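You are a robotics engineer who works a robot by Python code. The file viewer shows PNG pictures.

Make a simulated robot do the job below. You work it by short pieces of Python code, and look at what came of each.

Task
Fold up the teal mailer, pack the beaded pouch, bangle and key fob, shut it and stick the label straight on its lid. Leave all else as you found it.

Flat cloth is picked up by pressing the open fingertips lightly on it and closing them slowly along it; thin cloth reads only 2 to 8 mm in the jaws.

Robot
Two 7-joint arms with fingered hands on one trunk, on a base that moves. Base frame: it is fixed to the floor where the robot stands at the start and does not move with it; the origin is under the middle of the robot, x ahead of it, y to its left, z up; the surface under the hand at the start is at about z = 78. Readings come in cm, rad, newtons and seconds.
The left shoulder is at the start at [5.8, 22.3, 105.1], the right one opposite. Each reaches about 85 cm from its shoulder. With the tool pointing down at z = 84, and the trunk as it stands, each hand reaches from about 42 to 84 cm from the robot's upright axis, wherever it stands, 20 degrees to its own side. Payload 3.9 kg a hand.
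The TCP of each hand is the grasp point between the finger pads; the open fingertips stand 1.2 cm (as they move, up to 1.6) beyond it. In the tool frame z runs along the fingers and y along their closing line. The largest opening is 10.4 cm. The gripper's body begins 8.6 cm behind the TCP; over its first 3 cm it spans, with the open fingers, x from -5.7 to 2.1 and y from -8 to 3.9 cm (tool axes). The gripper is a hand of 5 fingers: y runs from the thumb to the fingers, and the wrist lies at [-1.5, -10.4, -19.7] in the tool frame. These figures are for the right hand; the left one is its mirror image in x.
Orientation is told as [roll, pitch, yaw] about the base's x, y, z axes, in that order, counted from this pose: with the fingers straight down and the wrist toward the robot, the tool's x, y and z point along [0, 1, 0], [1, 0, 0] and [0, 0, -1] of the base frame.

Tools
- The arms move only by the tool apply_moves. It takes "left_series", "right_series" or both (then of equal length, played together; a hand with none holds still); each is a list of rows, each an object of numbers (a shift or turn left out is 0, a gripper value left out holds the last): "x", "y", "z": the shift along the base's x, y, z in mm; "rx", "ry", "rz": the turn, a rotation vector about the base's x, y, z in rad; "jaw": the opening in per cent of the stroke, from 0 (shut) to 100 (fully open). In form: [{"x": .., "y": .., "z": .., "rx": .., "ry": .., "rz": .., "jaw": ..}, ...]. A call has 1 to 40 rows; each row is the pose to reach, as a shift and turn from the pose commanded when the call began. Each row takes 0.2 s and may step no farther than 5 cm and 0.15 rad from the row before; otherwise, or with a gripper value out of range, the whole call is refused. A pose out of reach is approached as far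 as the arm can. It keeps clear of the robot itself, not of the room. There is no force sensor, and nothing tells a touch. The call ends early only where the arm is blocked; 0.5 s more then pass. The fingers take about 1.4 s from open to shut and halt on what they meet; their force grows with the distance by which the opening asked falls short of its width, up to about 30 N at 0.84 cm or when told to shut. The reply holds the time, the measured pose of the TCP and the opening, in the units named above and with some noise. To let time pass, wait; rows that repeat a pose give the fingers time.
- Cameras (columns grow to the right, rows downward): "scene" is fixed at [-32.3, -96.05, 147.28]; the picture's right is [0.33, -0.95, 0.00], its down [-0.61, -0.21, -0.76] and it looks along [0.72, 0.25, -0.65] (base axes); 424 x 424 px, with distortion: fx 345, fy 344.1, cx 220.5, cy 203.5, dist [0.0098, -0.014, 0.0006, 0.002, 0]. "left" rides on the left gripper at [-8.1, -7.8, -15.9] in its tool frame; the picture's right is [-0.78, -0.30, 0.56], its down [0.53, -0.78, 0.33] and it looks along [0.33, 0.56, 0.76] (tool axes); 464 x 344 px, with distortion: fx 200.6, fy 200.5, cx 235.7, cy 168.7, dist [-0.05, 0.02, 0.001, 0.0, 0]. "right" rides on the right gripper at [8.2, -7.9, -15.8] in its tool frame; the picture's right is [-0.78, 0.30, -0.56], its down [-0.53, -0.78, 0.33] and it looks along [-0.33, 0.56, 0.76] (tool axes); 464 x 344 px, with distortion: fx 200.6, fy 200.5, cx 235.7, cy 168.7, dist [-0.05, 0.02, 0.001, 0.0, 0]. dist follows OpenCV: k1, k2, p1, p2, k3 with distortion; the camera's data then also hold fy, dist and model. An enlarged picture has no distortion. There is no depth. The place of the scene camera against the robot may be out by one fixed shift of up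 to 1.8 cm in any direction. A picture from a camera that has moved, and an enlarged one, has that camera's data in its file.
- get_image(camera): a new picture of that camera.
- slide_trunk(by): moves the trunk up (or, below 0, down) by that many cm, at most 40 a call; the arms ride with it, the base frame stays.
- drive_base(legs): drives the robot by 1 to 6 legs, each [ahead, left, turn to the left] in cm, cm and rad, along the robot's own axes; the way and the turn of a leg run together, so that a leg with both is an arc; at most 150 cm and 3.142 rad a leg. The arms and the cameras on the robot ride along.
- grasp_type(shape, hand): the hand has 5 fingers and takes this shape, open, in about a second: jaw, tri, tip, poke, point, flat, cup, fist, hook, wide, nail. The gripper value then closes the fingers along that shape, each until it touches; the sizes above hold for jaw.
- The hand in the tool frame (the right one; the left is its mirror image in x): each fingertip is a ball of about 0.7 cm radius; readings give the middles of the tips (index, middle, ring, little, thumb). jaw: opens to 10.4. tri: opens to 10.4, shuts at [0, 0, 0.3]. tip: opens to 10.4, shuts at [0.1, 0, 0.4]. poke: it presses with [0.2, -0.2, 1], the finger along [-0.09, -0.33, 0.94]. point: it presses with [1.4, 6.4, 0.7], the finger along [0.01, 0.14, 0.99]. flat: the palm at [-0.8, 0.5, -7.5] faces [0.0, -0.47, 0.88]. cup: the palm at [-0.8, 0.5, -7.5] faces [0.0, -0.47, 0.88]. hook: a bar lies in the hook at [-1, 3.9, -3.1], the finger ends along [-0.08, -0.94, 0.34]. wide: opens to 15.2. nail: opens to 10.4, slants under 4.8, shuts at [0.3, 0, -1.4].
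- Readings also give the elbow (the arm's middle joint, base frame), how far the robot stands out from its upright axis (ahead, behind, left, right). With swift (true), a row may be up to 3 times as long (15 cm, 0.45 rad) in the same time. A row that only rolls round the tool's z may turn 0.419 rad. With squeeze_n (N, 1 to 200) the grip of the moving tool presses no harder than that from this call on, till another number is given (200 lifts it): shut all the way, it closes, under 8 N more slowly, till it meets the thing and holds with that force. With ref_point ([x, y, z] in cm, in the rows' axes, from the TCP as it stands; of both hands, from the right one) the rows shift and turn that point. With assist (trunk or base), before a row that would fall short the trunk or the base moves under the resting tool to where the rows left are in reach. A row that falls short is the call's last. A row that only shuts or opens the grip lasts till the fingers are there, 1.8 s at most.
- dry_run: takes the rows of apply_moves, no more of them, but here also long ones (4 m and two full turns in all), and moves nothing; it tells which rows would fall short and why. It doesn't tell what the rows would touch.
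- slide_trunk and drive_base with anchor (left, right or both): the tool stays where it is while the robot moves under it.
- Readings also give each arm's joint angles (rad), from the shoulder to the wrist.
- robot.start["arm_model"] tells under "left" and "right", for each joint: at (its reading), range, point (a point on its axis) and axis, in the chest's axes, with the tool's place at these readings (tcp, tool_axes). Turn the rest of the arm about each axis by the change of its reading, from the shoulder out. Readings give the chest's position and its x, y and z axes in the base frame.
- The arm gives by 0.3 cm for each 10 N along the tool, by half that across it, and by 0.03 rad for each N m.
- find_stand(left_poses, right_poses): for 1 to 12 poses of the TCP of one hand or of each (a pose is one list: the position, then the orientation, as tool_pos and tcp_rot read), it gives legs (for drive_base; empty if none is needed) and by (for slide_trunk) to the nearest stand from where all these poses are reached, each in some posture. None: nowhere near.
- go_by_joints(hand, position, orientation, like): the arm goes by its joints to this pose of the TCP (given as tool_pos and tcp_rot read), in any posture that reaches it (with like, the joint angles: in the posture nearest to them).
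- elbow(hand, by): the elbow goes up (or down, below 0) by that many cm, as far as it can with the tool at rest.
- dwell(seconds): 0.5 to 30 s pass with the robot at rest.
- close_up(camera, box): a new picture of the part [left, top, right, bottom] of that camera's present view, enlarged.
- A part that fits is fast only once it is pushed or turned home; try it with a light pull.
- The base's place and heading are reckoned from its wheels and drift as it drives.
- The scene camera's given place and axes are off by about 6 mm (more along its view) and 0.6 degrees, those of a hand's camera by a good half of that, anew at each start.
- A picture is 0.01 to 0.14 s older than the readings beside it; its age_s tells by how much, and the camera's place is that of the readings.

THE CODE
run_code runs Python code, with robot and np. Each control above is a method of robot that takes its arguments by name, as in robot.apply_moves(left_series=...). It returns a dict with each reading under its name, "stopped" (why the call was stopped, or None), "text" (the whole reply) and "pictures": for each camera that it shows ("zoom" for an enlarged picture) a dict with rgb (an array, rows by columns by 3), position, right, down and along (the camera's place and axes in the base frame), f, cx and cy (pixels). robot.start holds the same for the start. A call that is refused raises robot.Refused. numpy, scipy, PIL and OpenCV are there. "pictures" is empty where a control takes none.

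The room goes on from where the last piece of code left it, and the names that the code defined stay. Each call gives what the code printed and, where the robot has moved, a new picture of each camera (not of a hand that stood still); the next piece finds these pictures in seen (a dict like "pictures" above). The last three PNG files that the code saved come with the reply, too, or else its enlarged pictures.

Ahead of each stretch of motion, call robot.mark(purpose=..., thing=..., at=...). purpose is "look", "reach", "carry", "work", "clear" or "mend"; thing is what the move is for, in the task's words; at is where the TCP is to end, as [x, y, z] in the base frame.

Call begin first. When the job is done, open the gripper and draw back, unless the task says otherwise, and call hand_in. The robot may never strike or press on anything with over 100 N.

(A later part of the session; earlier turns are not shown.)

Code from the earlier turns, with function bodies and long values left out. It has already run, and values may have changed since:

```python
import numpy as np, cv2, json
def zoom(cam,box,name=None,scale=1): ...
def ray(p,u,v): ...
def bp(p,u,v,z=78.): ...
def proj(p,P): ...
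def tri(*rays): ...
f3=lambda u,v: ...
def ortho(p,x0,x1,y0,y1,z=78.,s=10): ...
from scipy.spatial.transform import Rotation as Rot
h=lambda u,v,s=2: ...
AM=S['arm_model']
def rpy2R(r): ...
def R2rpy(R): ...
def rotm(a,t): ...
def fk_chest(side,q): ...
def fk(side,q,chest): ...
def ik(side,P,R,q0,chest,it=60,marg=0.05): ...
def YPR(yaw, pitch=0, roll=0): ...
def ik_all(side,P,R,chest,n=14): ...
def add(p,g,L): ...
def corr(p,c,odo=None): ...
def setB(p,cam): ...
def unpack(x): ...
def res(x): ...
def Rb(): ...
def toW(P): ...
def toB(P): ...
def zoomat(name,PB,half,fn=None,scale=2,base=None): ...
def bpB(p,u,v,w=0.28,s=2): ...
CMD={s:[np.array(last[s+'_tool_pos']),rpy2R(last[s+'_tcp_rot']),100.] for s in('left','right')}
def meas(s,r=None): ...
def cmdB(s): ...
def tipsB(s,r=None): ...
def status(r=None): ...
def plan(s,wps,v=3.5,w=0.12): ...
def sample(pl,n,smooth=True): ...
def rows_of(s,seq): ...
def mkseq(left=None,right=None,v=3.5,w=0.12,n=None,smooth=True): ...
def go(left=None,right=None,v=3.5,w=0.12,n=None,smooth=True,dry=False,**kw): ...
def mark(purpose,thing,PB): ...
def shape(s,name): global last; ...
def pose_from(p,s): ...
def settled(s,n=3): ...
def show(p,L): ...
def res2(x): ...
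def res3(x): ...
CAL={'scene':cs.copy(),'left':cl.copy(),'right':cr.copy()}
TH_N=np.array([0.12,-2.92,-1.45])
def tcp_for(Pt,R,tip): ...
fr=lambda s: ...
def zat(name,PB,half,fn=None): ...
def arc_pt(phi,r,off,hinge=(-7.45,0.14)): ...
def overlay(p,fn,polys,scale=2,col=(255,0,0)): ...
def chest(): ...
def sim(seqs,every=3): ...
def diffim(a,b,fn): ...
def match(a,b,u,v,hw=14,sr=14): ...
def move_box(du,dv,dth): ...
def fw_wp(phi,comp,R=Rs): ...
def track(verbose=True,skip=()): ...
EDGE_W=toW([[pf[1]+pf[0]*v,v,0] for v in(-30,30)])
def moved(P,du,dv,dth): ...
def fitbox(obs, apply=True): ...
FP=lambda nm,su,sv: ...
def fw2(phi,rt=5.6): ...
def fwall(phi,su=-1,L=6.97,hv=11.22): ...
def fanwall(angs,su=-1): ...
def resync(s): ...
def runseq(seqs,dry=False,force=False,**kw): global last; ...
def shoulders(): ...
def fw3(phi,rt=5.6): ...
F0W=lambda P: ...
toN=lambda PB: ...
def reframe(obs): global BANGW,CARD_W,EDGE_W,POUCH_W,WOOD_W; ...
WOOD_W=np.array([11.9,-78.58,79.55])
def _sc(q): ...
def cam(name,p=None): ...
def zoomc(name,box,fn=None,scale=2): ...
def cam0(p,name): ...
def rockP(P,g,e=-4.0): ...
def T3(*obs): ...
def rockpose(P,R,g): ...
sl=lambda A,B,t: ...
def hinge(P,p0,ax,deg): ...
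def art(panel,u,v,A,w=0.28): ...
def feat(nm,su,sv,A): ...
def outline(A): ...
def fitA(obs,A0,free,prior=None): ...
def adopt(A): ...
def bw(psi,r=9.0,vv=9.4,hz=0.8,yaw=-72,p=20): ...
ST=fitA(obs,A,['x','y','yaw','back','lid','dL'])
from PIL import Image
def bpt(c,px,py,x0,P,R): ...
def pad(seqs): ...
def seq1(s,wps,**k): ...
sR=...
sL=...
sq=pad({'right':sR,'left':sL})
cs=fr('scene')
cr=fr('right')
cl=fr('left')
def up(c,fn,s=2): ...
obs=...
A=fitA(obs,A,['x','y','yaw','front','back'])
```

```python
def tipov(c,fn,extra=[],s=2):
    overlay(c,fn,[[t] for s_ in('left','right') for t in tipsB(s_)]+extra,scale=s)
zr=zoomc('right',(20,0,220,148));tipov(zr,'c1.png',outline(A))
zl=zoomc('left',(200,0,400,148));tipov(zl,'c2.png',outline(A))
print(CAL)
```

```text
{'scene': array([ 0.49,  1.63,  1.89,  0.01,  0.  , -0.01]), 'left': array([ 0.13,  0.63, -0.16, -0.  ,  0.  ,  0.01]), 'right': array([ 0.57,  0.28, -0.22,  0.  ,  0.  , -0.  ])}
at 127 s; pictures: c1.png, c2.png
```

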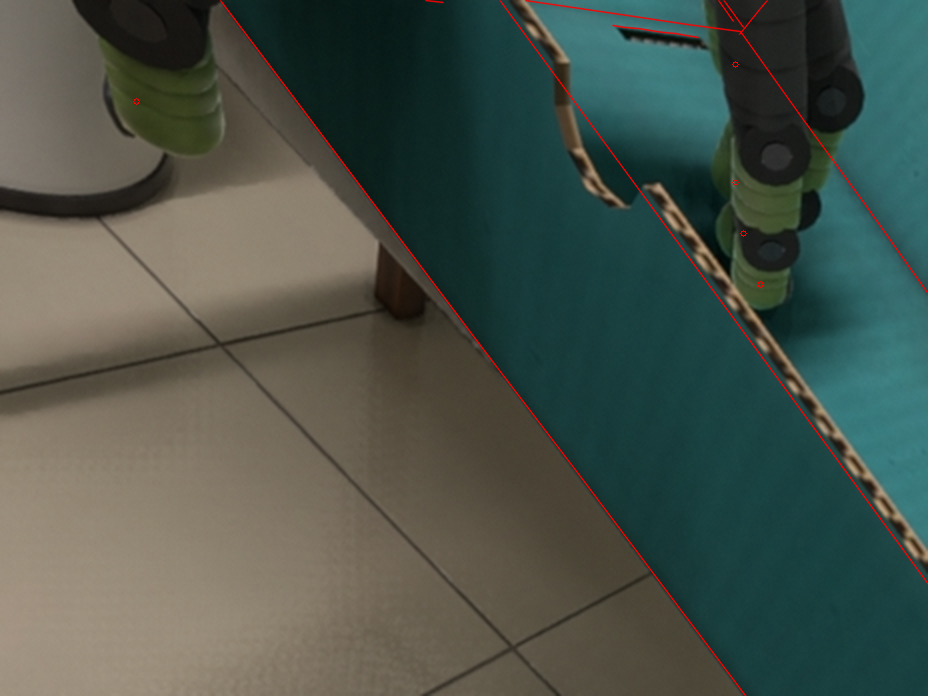

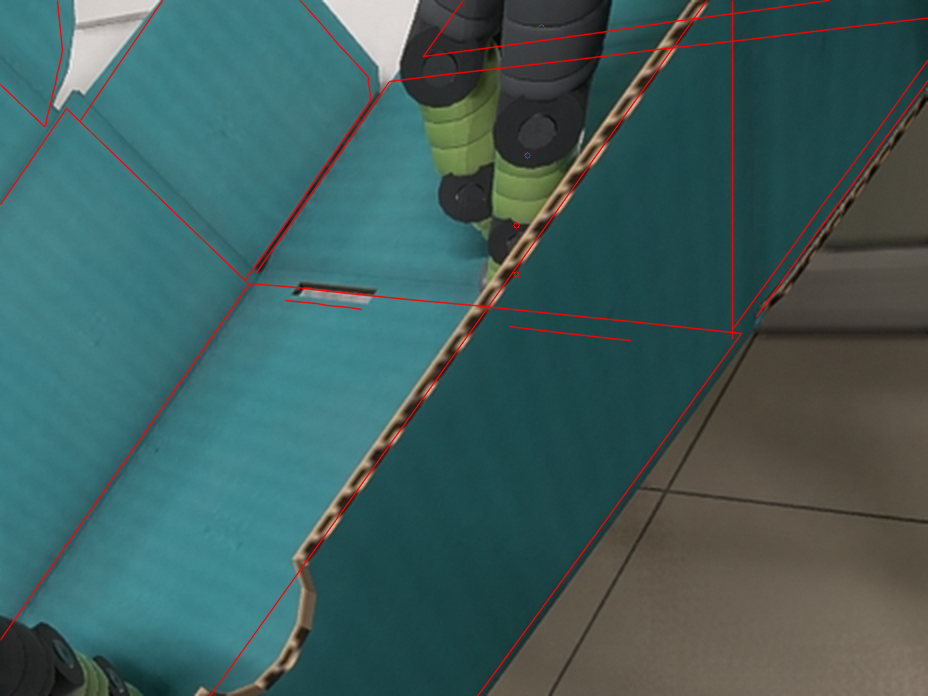

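```python
def avgpose(ps):
    pos=np.mean([p['position'] for p in ps],0);Rm=Rot.from_matrix([np.stack([p['right'],p['down'],p['along']],1) for p in ps]).mean().as_matrix();return pos,Rm
def frs(name,n=5):
    if name=='scene': return fr(name)
    ps=[robot.get_image(camera=name)['pictures'][name] for _ in range(n)];pos,Rm=avgpose(ps)
    p=dict(ps[-1]);p['rgb']=np.mean([q['rgb'] for q in ps],0).astype(np.uint8);p.update(position=pos,right=Rm[:,0],down=Rm[:,1],along=Rm[:,2])
    print(name,'pos sd',np.std([q['position'] for q in ps],0).round(2),'ang sd',np.std([q['along'] for q in ps],0).round(4))
    return cam(name,p)
cr=frs('right');cl=frs('left')
A['front']=86
for n_,c in(('left',cl),('right',cr)): overlay(c,f'o_{n_}.png',outline(A))
obsL=[(cl,'notch',-1,-1,535,240),(cl,'notch',-1,1,489,296),(cl,'slotA',1,-1,530,122),(cl,'slotB',1,-1,561,124),(cl,'slit',-1,-1,727,143),(cl,'slit',-1,1,424,553)]
obsR=[(cr,'notch',-1,-1,322,77),(cr,'inn',-1,-1,597,583),(cr,'slit',-1,-1,420,368),(cr,'slotA',1,1,349,13),(cr,'slotB',1,1,310,12)]
fitA(obsL,A,['x','y','front']);fitA(obsR,A,['x','y','front']);
```

```text
right pos sd [0.   0.01 0.02] ang sd [0. 0. 0.]
left pos sd [0.   0.01 0.  ] ang sd [0. 0. 0.]
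{'x': -0.04, 'y': -0.32, 'front': 84.32} res [0.12 0.18 0.12 0.12 0.19 0.54]
{'x': 0.36, 'y': -0.44, 'front': 82.98} res [0.15 0.26 0.26 0.37 0.14]
at 134 s; pictures: o_left.png, o_right.png
```

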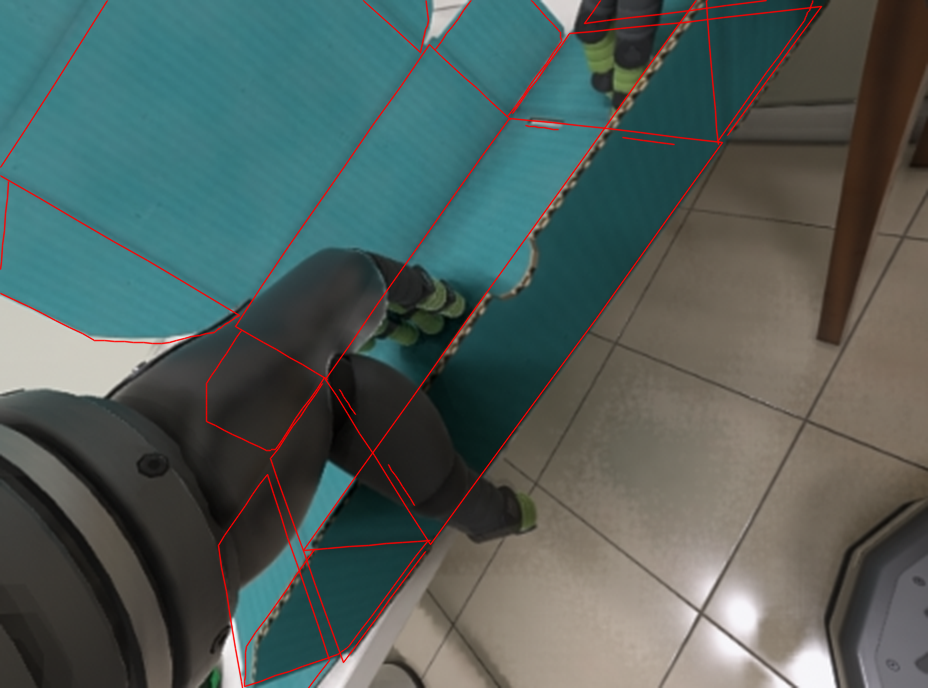

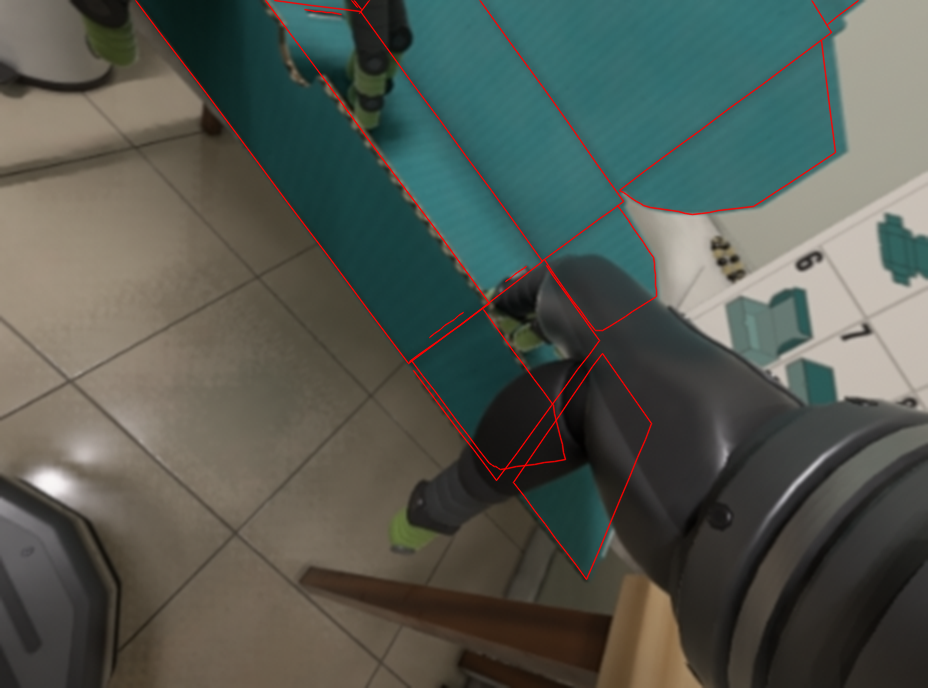

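```python
A.update(x=0.1,y=-0.2,yaw=0.4,front=86,back=63);adopt(A);ST=A
def ear_pt(su,sv,phi,theta,L,r,rad=0.84):
    ph,t=np.radians(phi),np.radians(theta)
    er=np.array([su*np.cos(ph),0,np.sin(ph)]);n=np.array([-su*np.sin(ph),0,np.cos(ph)]);vh=np.array([0,sv,0.])
    d=np.cos(t)*vh+np.sin(t)*n;m=-np.sin(t)*vh+np.cos(t)*n
    return np.array([su*7.42,sv*11.2,0.14])+r*er+L*d-rad*m
def TH(j): return np.array([0,-0.8-5.2*j/100,0.25])
def IX(j,s='right'): return np.array([0.6 if s=='right' else -0.6,0.7+5.2*j/100,0.37])
Re=YPR(20,0,20);j=45
wp=[(tcp_for((-11.6,-17.2,2.2),YPR(23,1,6),TH(90)),YPR(23,1,6),90,1.5),(tcp_for((-9.6,-17.3,3.4),Re,TH(j)),Re,j,1.5)]
for t_,L in((0,6.0),(15,5.5),(30,5.1),(60,5.0),(90,5.0),(112,5.0),(130,5.0)):
    wp.append((tcp_for(ear_pt(-1,-1,87,t_,L,3.3),Re,TH(j)),Re,j,1.2))
sR=seq1('right',wp)
Pl,Rl,_=cmdB('left');sL=[(Pl+np.array([0.4,0,-0.25])*min(1,(i+1)/2),Rl,100) for i in range(len(sR))]
sR=[cmdB('right')]+sR;sL=sL+[sL[-1]]
sq={'right':sR,'left':sL};sim({'right':sR})
mark('work','teal mailer: right front ear',sR[-1][0])
runseq(sq);status()
cl=fr('left');cr=fr('right');A=dict(ST);A['feR']=130
for n_,c in(('left',cl),('right',cr)): overlay(c,f'o_{n_}.png',outline(A))
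```

```text
right 0 tcp [ -7.3 -14.2   0.5] elbow [-30. -48.  23.] wrist [-17. -20.  20.] q [ 1.2  0.6 -1.5  2.   0.6 -1.   0.9] err 0.0
right 3 tcp [ -6.6 -15.5   3. ] elbow [-31. -50.  25.] wrist [-15. -24.  22.] q [ 1.2  0.7 -1.5  2.   0.8 -0.9  0.9] err 0.0
right 6 tcp [ -6.1 -16.3   3.6] elbow [-32. -51.  25.] wrist [-13. -28.  22.] q [ 1.2  0.8 -1.4  1.9  1.  -0.8  0.8] err 0.0
right 9 tcp [ -2.7 -15.    3.8] elbow [-30. -49.  25.] wrist [-10. -26.  22.] q [ 1.2  0.7 -1.4  1.8  1.1 -0.8  0.7] err 0.0
right 12 tcp [ -0.2 -12.7   3.9] elbow [-27. -46.  25.] wrist [ -7. -24.  22.] q [ 1.2  0.6 -1.4  1.7  1.1 -0.8  0.7] err 0.0
right 15 tcp [ 0.3 -9.3  3.9] elbow [-26. -44.  24.] wrist [ -7. -21.  22.] q [ 1.2  0.5 -1.4  1.6  1.1 -0.8  0.8] err 0.0
right 17 tcp [-0.2 -7.6  3.9] elbow [-25. -43.  24.] wrist [ -7. -19.  22.] q [ 1.2  0.5 -1.4  1.6  1.  -0.8  0.8] err 0.0
t 138.6 stopped None
left jaw tcpB [-4.41  4.86  0.85] meas-cmd [ 0.15 -0.37  0.7 ] rot [-0.013, -0.033, 0.0] open 9.11 elbowB [-30.  36.  12.] q [ 0.44  0.7  -0.69  2.14  0.4  -1.29  0.62]
   tips tool [[-0.63, 5.94, 0.21], [1.09, 6.1, 0.34], [2.67, 5.97, 0.03], [4.25, 5.72, -1.9], [0.08, -5.65, 0.04]] 
   tipsB [[0.69, 1.75, 1.06], [1.58, 3.23, 0.94], [2.12, 4.72, 1.25], [2.45, 6.31, 3.16], [-9.46, 7.35, 0.42]]
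right jaw tcpB [-0.19 -7.95  3.91] meas-cmd [ 0.06 -0.31  0.02] rot [-0.007, -0.001, 0.003] open 4.62 elbowB [-25. -43.  24.] q [ 1.24  0.47 -1.46  1.64  1.01 -0.83  0.85]
   tips tool [[0.69, 3.11, 0.31], [-1.1, 3.1, 0.36], [-2.89, 3.13, 0.0], [-4.3, 3.28, -1.21], [-0.02, -2.99, 0.28]] 
   tipsB [[2.47, -6.17, 3.85], [3.03, -7.74, 3.2], [3.68, -9.42, 2.94], [4.42, -11.0, 3.61], [-3.02, -8.91, 3.65]]
at 140 s; pictures: scene, right, left, o_left.png, o_right.png
```

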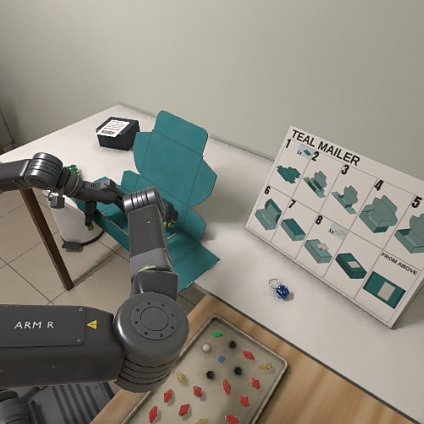

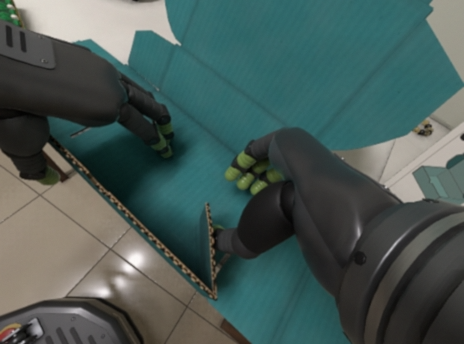

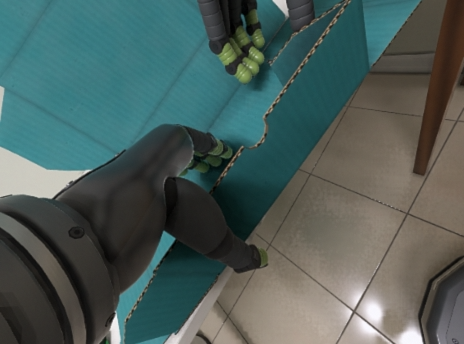

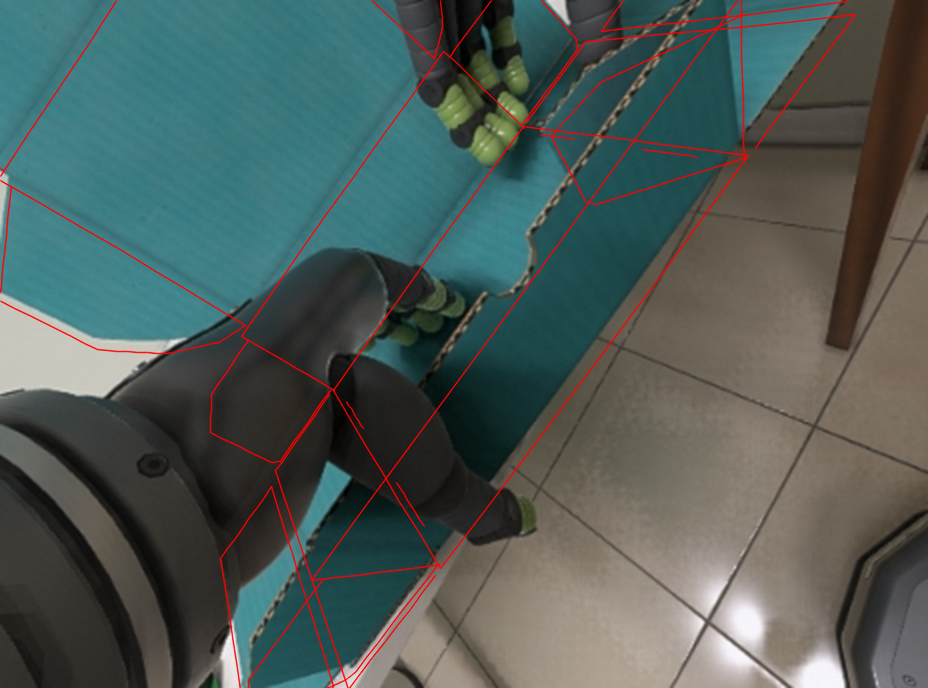

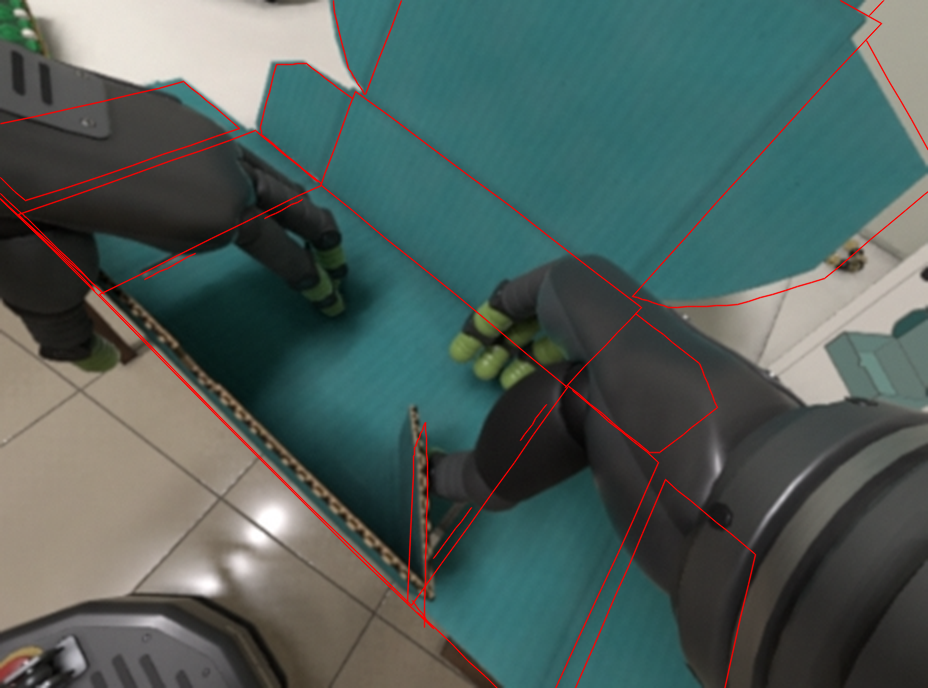

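```python
cs=fr('scene')
A=fitA([(cr,'ear',1,1,275,62),(cr,'dust1',1,-1,927,172),(cr,'lidF',1,-1,853,40),(cr,'slit',1,1,320,180),(cr,'ear',-1,-1,413,408),(cr,'wall',-1,-1,432,595),(cs,'inn',1,-1,440,519),(cs,'dust1',1,-1,434,351)],A,['x','y','yaw','front','back','feR'])
zs=zoomc('scene',(100,90,250,300));overlay(zs,'c1.png',outline(A))
```

```text
{'x': 0.14, 'y': 0.43, 'yaw': -0.0, 'front': 90.42, 'back': 60.06, 'feR': 134.12} res [0.1  0.3  0.48 0.04 0.04 0.13 0.35 0.47]
at 143 s; pictures: c1.png
```

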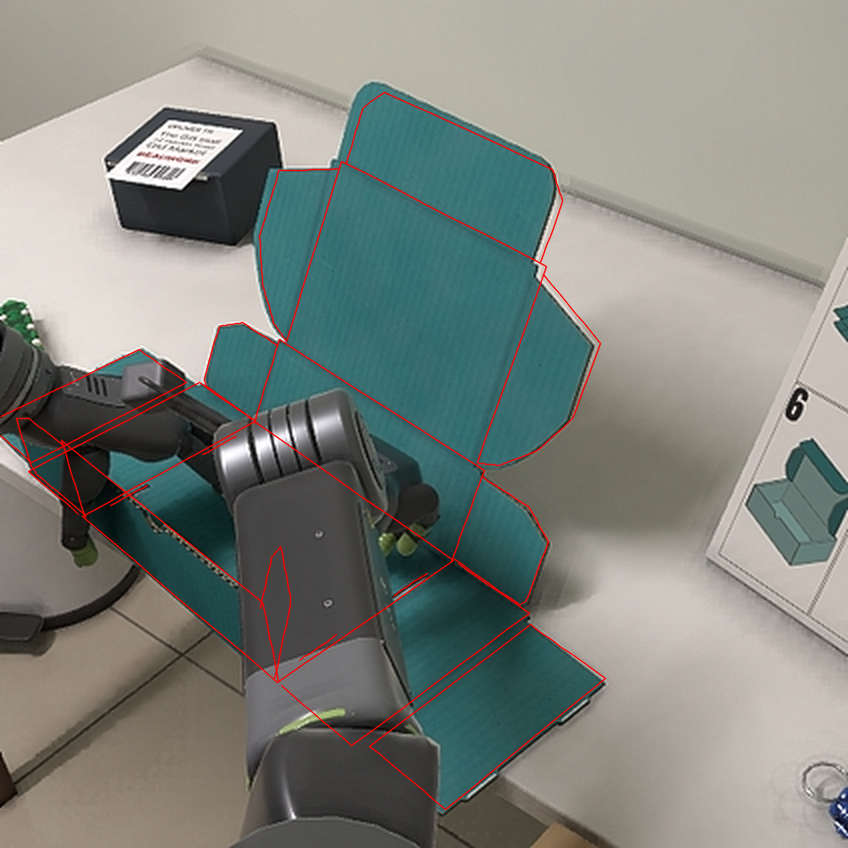

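```python
A.update(x=0.25,y=0.15,yaw=0,back=63,front=88,feR=67);adopt(A);ST=A
Rk=YPR(0,0,28);j=27
wp=[(tcp_for((-1.6,-13.5,4.3),YPR(15,0,22),TH(42)),YPR(15,0,22),42,2.0),
    (tcp_for((0.8,-19.5,4.5),YPR(8,0,25),TH(34)),YPR(8,0,25),34,3),
    (tcp_for((8.5,-21.5,3.8),Rk,IX(j)),Rk,j,3),
    (tcp_for((10.9,-20.3,3.2),Rk,IX(j)),Rk,j,2),
    (tcp_for((10.9,-17.4,3.1),Rk,IX(j)),Rk,j,1.5)]
sR=seq1('right',wp);sim({'right':sR})
mark('reach','teal mailer: right back ear',sR[-1][0])
runseq({'right':sR});status()
cl=fr('left');cr=fr('right');zs=zoomc('scene',(100,120,250,300))
for n_,c in(('left',cl),('right',cr),('scene',zs)): overlay(c,f'o_{n_}.png',outline(ST))
```

```text
right 0 tcp [-0.2 -8.5  4. ] elbow [-26. -44.  24.] wrist [ -7. -20.  22.] q [ 1.2  0.5 -1.4  1.6  1.  -0.8  0.9] err 0.0
right 3 tcp [  1.8 -14.7   4.6] elbow [-28. -47.  25.] wrist [ -6. -26.  22.] q [ 1.2  0.6 -1.4  1.6  1.1 -0.8  0.8] err 0.0
right 6 tcp [  6.2 -22.2   3.9] elbow [-30. -49.  25.] wrist [ -4. -33.  21.] q [ 1.2  0.7 -1.4  1.5  1.2 -0.7  0.8] err 0.0
right 9 tcp [  8.8 -19.    3.2] elbow [-27. -46.  24.] wrist [ -2. -30.  20.] q [ 1.2  0.6 -1.4  1.4  1.2 -0.7  0.8] err 0.0
right 10 tcp [  8.8 -18.1   3.1] elbow [-27. -45.  24.] wrist [ -2. -29.  20.] q [ 1.2  0.5 -1.4  1.4  1.1 -0.7  0.9] err 0.0
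t 146.8 stopped None
left jaw tcpB [-4.42  4.74  0.89] meas-cmd [ 0.39 -0.35  0.74] rot [-0.014, -0.034, -0.002] open 9.02 elbowB [-30.  36.  12.] q [ 0.44  0.7  -0.69  2.14  0.4  -1.28  0.62]
   tips tool [[-0.63, 5.94, 0.21], [1.12, 5.92, 0.36], [2.67, 5.97, 0.03], [4.25, 5.72, -1.9], [0.08, -5.65, 0.04]] 
   tipsB [[0.67, 1.61, 1.11], [1.42, 3.2, 0.96], [2.11, 4.58, 1.3], [2.43, 6.17, 3.21], [-9.47, 7.23, 0.45]]
right jaw tcpB [  8.91 -18.13   3.21] meas-cmd [ 0.11 -0.03  0.07] rot [-0.002, 0.003, -0.005] open 2.77 elbowB [-27. -45.  24.] q [ 1.2   0.54 -1.36  1.36  1.11 -0.7   0.86]
   tips tool [[0.58, 2.08, 0.37], [-1.02, 2.23, 0.41], [-2.72, 2.19, 0.02], [-4.32, 2.42, -1.14], [-0.03, -2.26, 0.28]] 
   tipsB [[10.99, -17.46, 3.15], [11.13, -18.85, 2.37], [11.08, -20.54, 1.92], [11.3, -22.5, 2.19], [6.65, -18.02, 2.96]]
at 149 s; pictures: scene, right, o_left.png, o_right.png, o_scene.png
```

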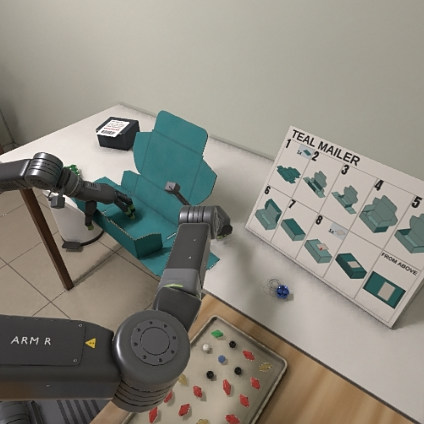

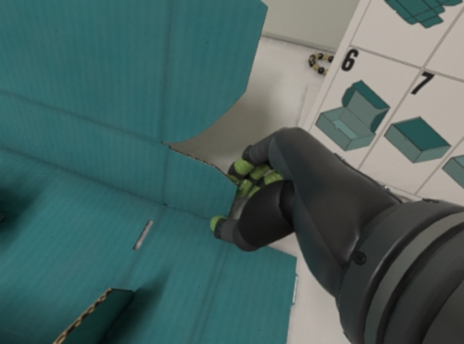

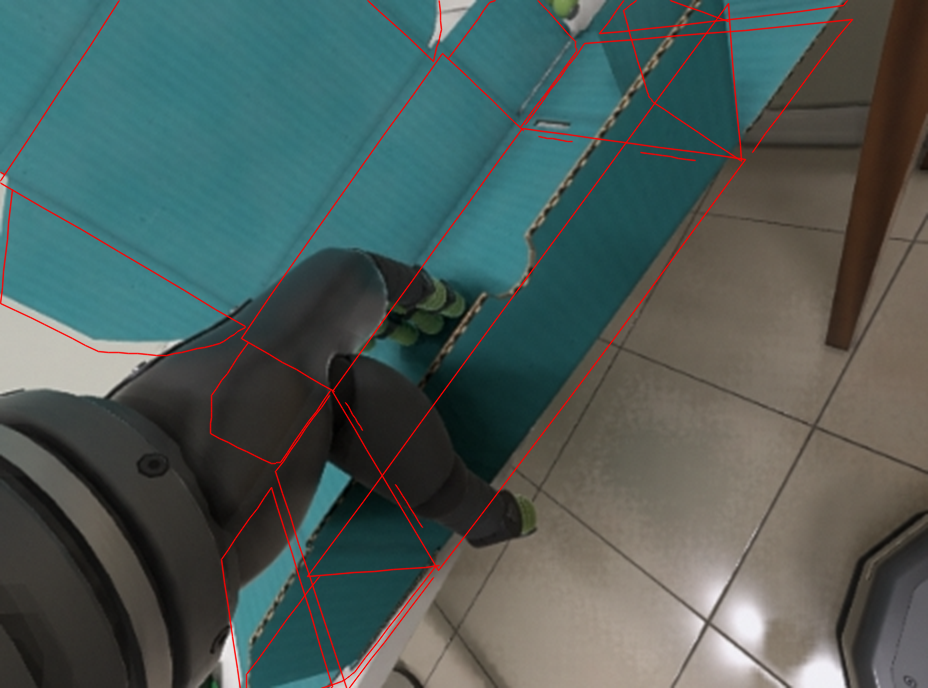

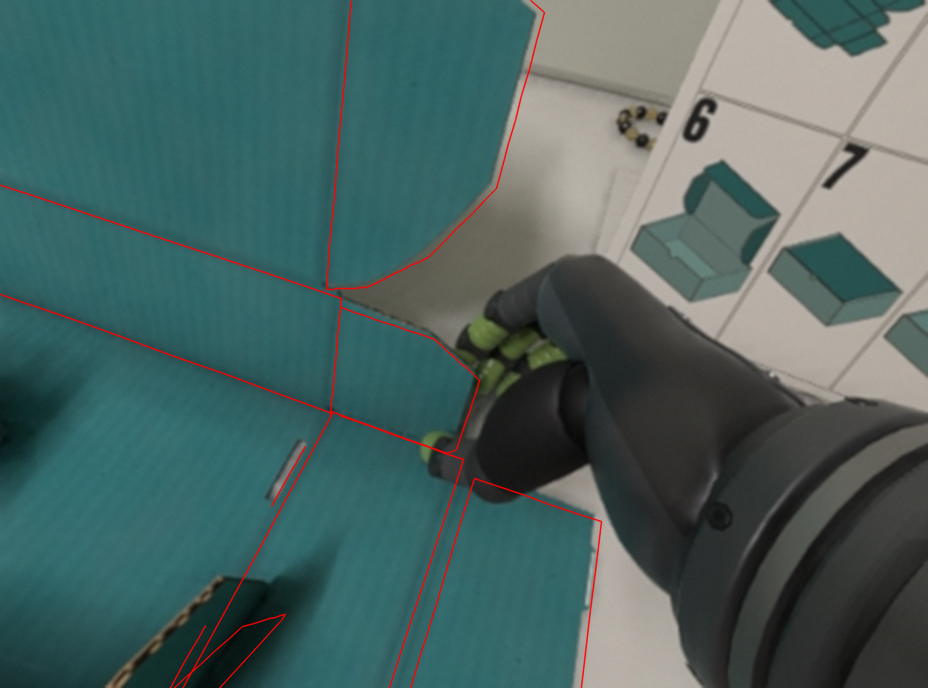

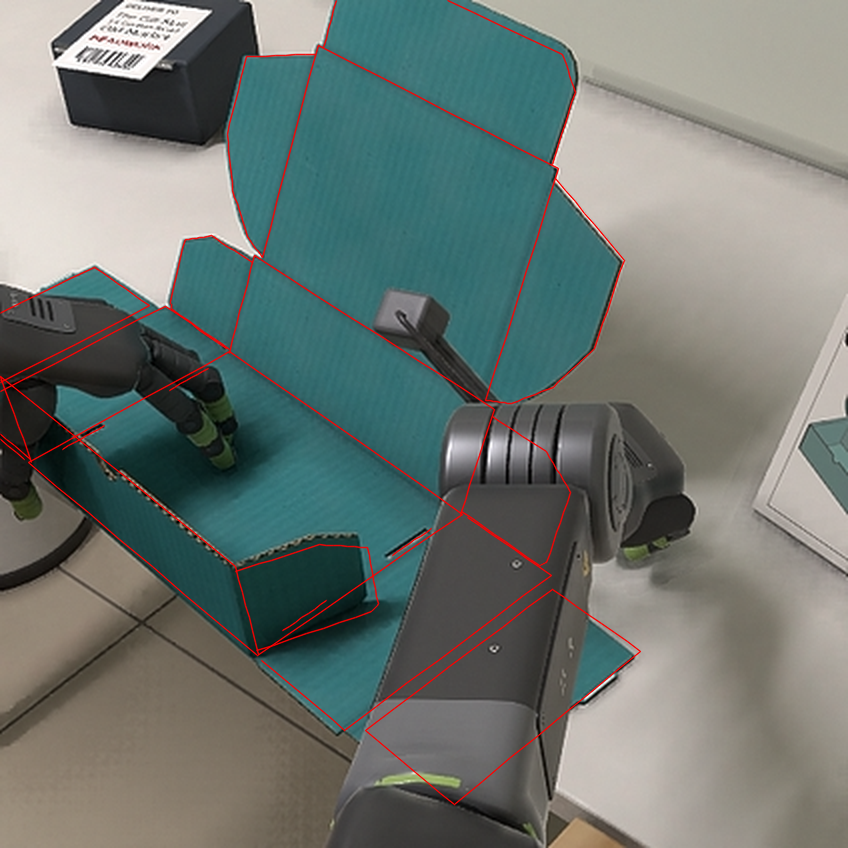

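```python
ST['feR']=78
wp=[]
for t_,L,ph,j,yw,r_ in((0,5.6,64,27,0,3.7),(15,5.3,69,27,0,3.5),(35,5.0,71,27,0,3.3),(60,5.0,68,18,3,3.0),(90,5.0,63,7,8,2.8),(112,5.0,60,7,8,2.8),(131,5.0,58,7,8,2.8)):
    R_=YPR(yw,0,27);p_=ear_pt(1,-1,ph,t_,L,r_);print(t_,p_.round(1));wp.append((tcp_for(p_,R_,IX(j)),R_,j,1.2))
sR=seq1('right',wp)
mark('work','teal mailer: right back ear',sR[-1][0])
runseq({'right':sR});status()
cl=fr('left');cr=fr('right');zs=zoomc('scene',(100,120,250,300));A=dict(ST);A['beR']=131;A['back']=59
for n_,c in(('left',cl),('right',cr),('scene',zs)): overlay(c,f'o_{n_}.png',outline(A))
```

```text
0 [  9.8 -16.8   3.1]
15 [  8.2 -16.5   3.6]
35 [  6.4 -15.8   4. ]
60 [  4.9 -14.4   4.4]
90 [  4.2 -12.    4.9]
112 [  4.5 -10.1   5. ]
131 [ 5.2 -8.6  4.8]
t 153.2 stopped None
left jaw tcpB [-4.44  4.87  0.88] meas-cmd [ 0.37 -0.22  0.73] rot [-0.008, -0.033, 0.011] open 9.04 elbowB [-30.  36.  12.] q [ 0.45  0.7  -0.69  2.14  0.4  -1.3   0.63]
   tips tool [[-0.63, 5.94, 0.21], [1.11, 5.78, 0.36], [2.67, 5.97, 0.03], [4.25, 5.72, -1.9], [-0.14, -5.54, 0.11]] 
   tipsB [[0.68, 1.81, 1.07], [1.28, 3.45, 0.93], [2.08, 4.79, 1.28], [2.39, 6.37, 3.2], [-9.51, 7.06, 0.4]]
right jaw tcpB [ 4.36 -9.51  4.89] meas-cmd [ 0.08 -0.11  0.03] rot [-0.002, 0.002, -0.005] open 0.65 elbowB [-25. -43.  24.] q [ 1.23  0.46 -1.4   1.52  1.   -0.77  1.  ]
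   tips tool [[0.56, 1.06, 0.42], [-1.14, 1.04, 0.48], [-2.81, 1.14, 0.04], [-4.18, 1.32, -1.17], [-0.02, -1.24, 0.3]] 
   tipsB [[5.32, -8.68, 4.77], [5.5, -10.16, 3.95], [5.82, -11.82, 3.59], [6.24, -13.55, 4.05], [3.12, -9.56, 4.62]]
at 155 s; pictures: scene, right, o_left.png, o_right.png, o_scene.png
```

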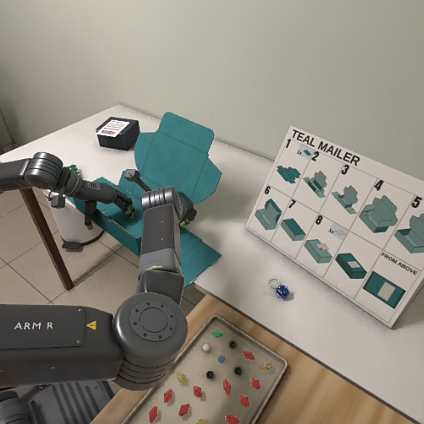

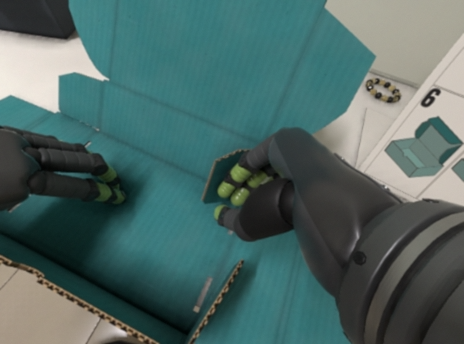

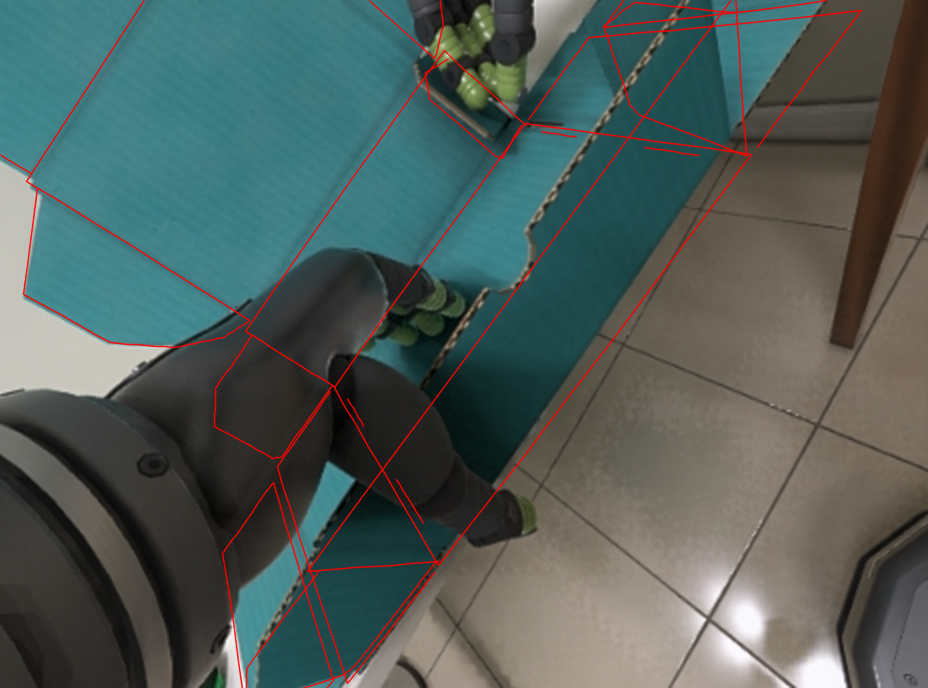

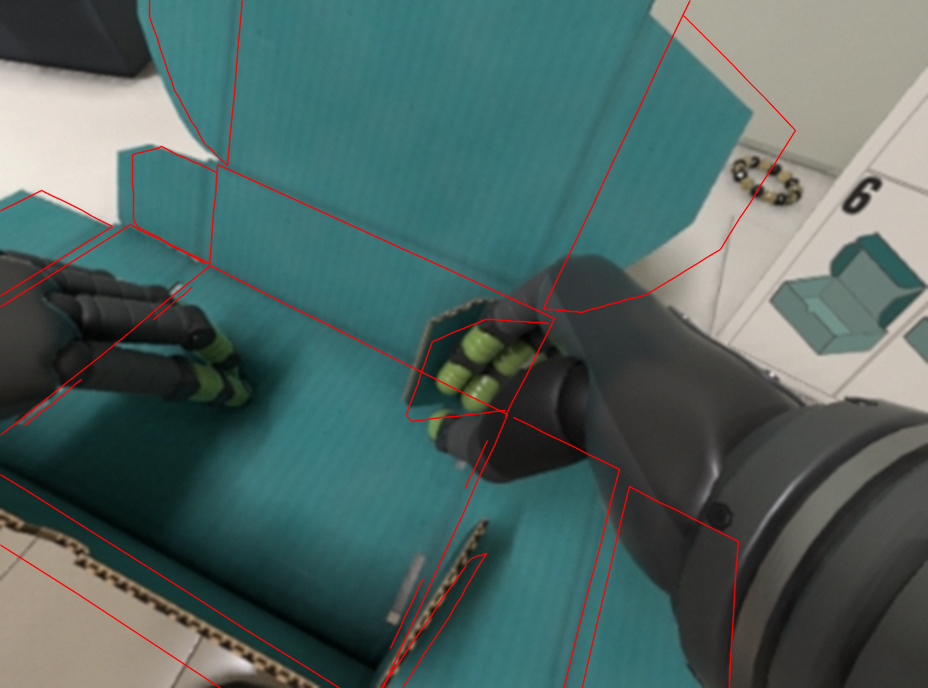

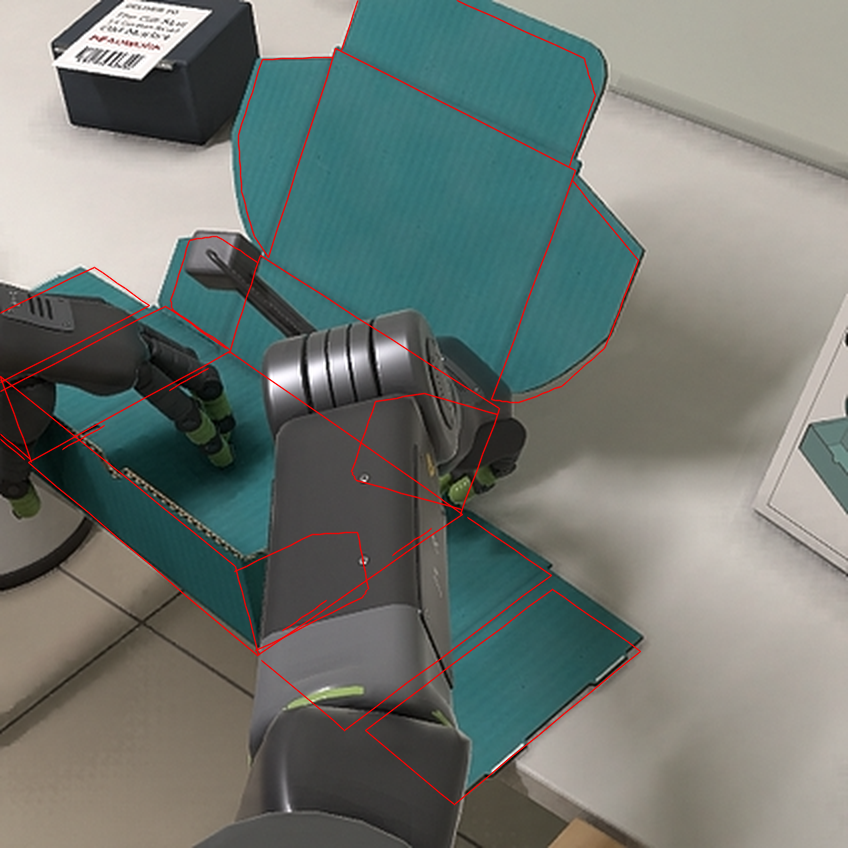

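```python
A=fitA([(cr,'ear',1,1,119,151),(cr,'dust1',1,-1,752,112),(cr,'slotA',-1,-1,392,621),(cr,'slotB',-1,-1,420,557),(cr,'inn',1,1,20,191),(cr,'ear',1,-1,428,322),(cr,'ear',-1,-1,484,521),(cr,'notch',-1,-1,78,560),
 (zs,'inn',1,-1,644,638),(zs,'dust1',1,-1,645,251),(zs,'inn',1,1,83,267),(zs,'dust1',1,1,259,58),(zs,'out',1,-1,552,567)],A,['x','y','yaw','front','back','feR','beR'])
adopt(A);ST=A
print('edge',toB(EDGE_W).round(2),'wood',toB(WOOD_W).round(2))
z2=zoomc('scene',(150,240,230,320));overlay(z2,'c1.png',outline(ST)+[toB(EDGE_W)])
print(bpB(z2,*h(470,600),0) if False else '')
```

```text
{'x': 0.28, 'y': 0.59, 'yaw': 2.21, 'front': 90.55, 'back': 55.35, 'feR': 77.65, 'beR': 128.42} res [0.07 0.12 0.24 0.07 0.15 0.09 0.08 0.04 0.47 0.27 0.32 0.   0.5 ]
edge [[ -3.93 -29.35   0.  ]
 [ -8.48  30.57   0.  ]] wood [ -4.83 -31.95   1.46]

at 157 s; pictures: c1.png
```

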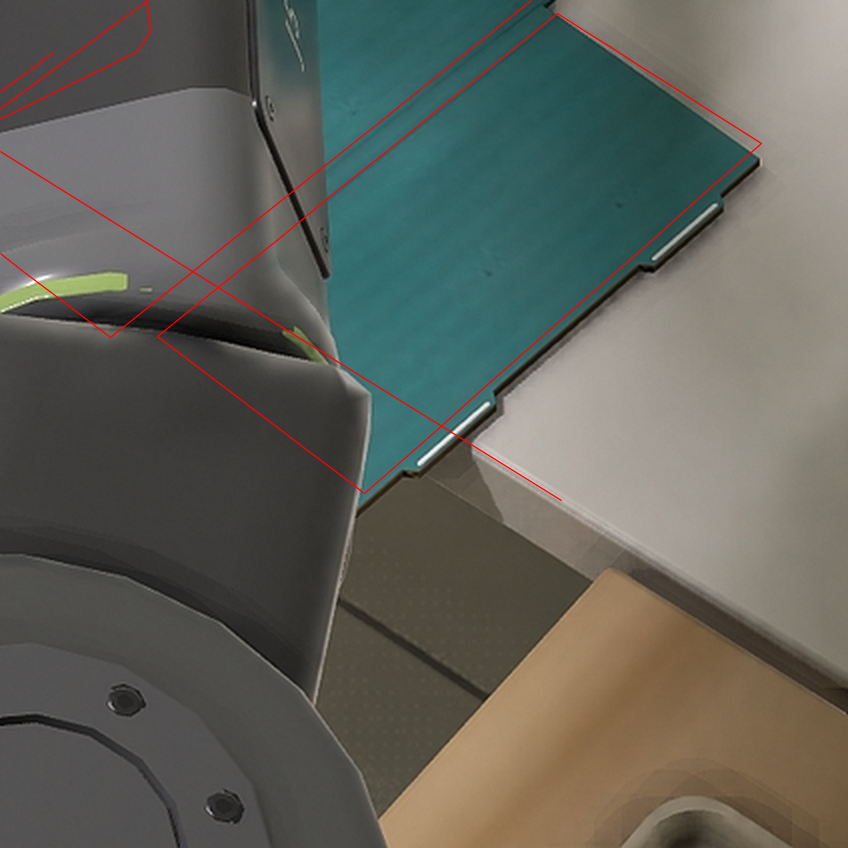

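```python
P0,R0c,j0=cmdB('right');print(P0)
Rh=YPR(42,30)
sR=seq1('right',[((3.9,-14.5,5.4),YPR(10,0,25),7,2.0),((1.5,-21,6.5),YPR(22,10,14),30,3),((-4.2,-23.2,6.0),YPR(38,25,2),70,3)])
mark('reach','teal mailer: right side flap',tcp_for((-5.4,-24.2,-1.1),Rh,TH_N))
runseq({'right':sR});shape('right','nail');status()
sR=seq1('right',[(tcp_for((-8.7,-25.3,2.0),Rh,TH_N),Rh,42,2),(tcp_for((-8.5,-25.0,-1.0),Rh,TH_N),Rh,42,1.5)])
sim({'right':sR});runseq({'right':sR});status()
cl=fr('left');cr=fr('right');zs=zoomc('scene',(100,150,250,330));ST['back']=62;ST['beR']=72
for n_,c in(('left',cl),('right',cr),('scene',zs)): overlay(c,f'o_{n_}.png',outline(ST))
```

```text
[  3.62 -10.13   4.86]
t 162.5 stopped None
left jaw tcpB [-4.66  4.6   0.96] meas-cmd [ 0.25 -0.09  0.81] rot [-0.009, -0.031, 0.01] open 9.06 elbowB [-29.  37.  12.] q [ 0.45  0.7  -0.69  2.14  0.4  -1.3   0.62]
   tips tool [[-0.63, 5.94, 0.21], [1.12, 5.97, 0.39], [2.67, 5.97, 0.03], [4.25, 5.72, -1.9], [-0.14, -5.54, 0.11]] 
   tipsB [[0.34, 1.34, 1.15], [1.18, 2.88, 0.98], [1.86, 4.27, 1.35], [2.23, 5.84, 3.27], [-9.64, 6.99, 0.48]]
right nail tcpB [ -4.14 -23.36   6.09] meas-cmd [ 0.06 -0.16  0.09] rot [-0.003, -0.002, -0.0] open 9.53 elbowB [-40. -54.  27.] q [ 1.15  0.99 -1.47  1.89  1.06 -0.28  0.21]
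   tips tool [[0.11, 5.53, 0.27], [-0.92, -0.39, -4.36], [-2.48, -0.63, -5.13], [-3.6, -1.03, -5.67], [0.16, -5.9, 0.16]] 
   tipsB [[-0.13, -20.17, 8.19], [-5.23, -25.52, 9.85], [-4.69, -27.1, 10.4], [-4.46, -28.36, 10.69], [-8.45, -26.42, 3.46]]
right 0 tcp [ -4.6 -23.2   5.7] elbow [-41. -54.  26.] wrist [-17. -36.  19.] q [ 1.1  1.  -1.5  1.9  1.1 -0.3  0.2] err 0.0
right 3 tcp [ -6.1 -23.2   3.4] elbow [-41. -54.  26.] wrist [-19. -37.  16.] q [ 1.1  1.  -1.6  1.9  1.1 -0.1  0.1] err 0.0
right 6 tcp [ -6.1 -23.   -0.1] elbow [-41. -54.  25.] wrist [-19. -37.  12.] q [ 1.1  1.  -1.6  1.8  1.1  0.   0.1] err 0.0
right 7 tcp [ -6.  -22.9  -0.8] elbow [-40. -53.  25.] wrist [-19. -37.  11.] q [ 1.1  1.  -1.6  1.8  1.1  0.   0.1] err 0.0
t 165.4 stopped None
left jaw tcpB [-4.67  4.62  0.94] meas-cmd [ 0.25 -0.07  0.79] rot [-0.009, -0.031, 0.01] open 9.05 elbowB [-29.  37.  12.] q [ 0.45  0.7  -0.69  2.14  0.4  -1.3   0.63]
   tips tool [[-0.63, 5.94, 0.21], [1.12, 5.97, 0.39], [2.67, 5.97, 0.03], [4.25, 5.72, -1.9], [-0.14, -5.54, 0.11]] 
   tipsB [[0.33, 1.36, 1.13], [1.17, 2.9, 0.96], [1.85, 4.29, 1.33], [2.23, 5.86, 3.25], [-9.65, 7.01, 0.46]]
right nail tcpB [ -5.87 -23.08  -0.86] meas-cmd [ 0.14 -0.17 -0.06] rot [-0.0, -0.001, -0.002] open 4.41 elbowB [-40. -53.  24.] q [ 1.06  0.97 -1.61  1.78  1.03  0.02  0.07]
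   tips tool [[0.16, 2.91, -1.41], [-0.87, -0.35, -4.78], [-2.51, -0.75, -5.5], [-3.59, -0.81, -6.11], [0.08, -3.03, -1.54]] 
   tipsB [[-4.62, -21.75, 1.82], [-7.29, -25.53, 3.11], [-6.73, -27.22, 3.53], [-6.27, -28.26, 4.03], [-8.45, -25.29, -1.04]]
at 167 s; pictures: scene, right, o_left.png, o_right.png, o_scene.png
```

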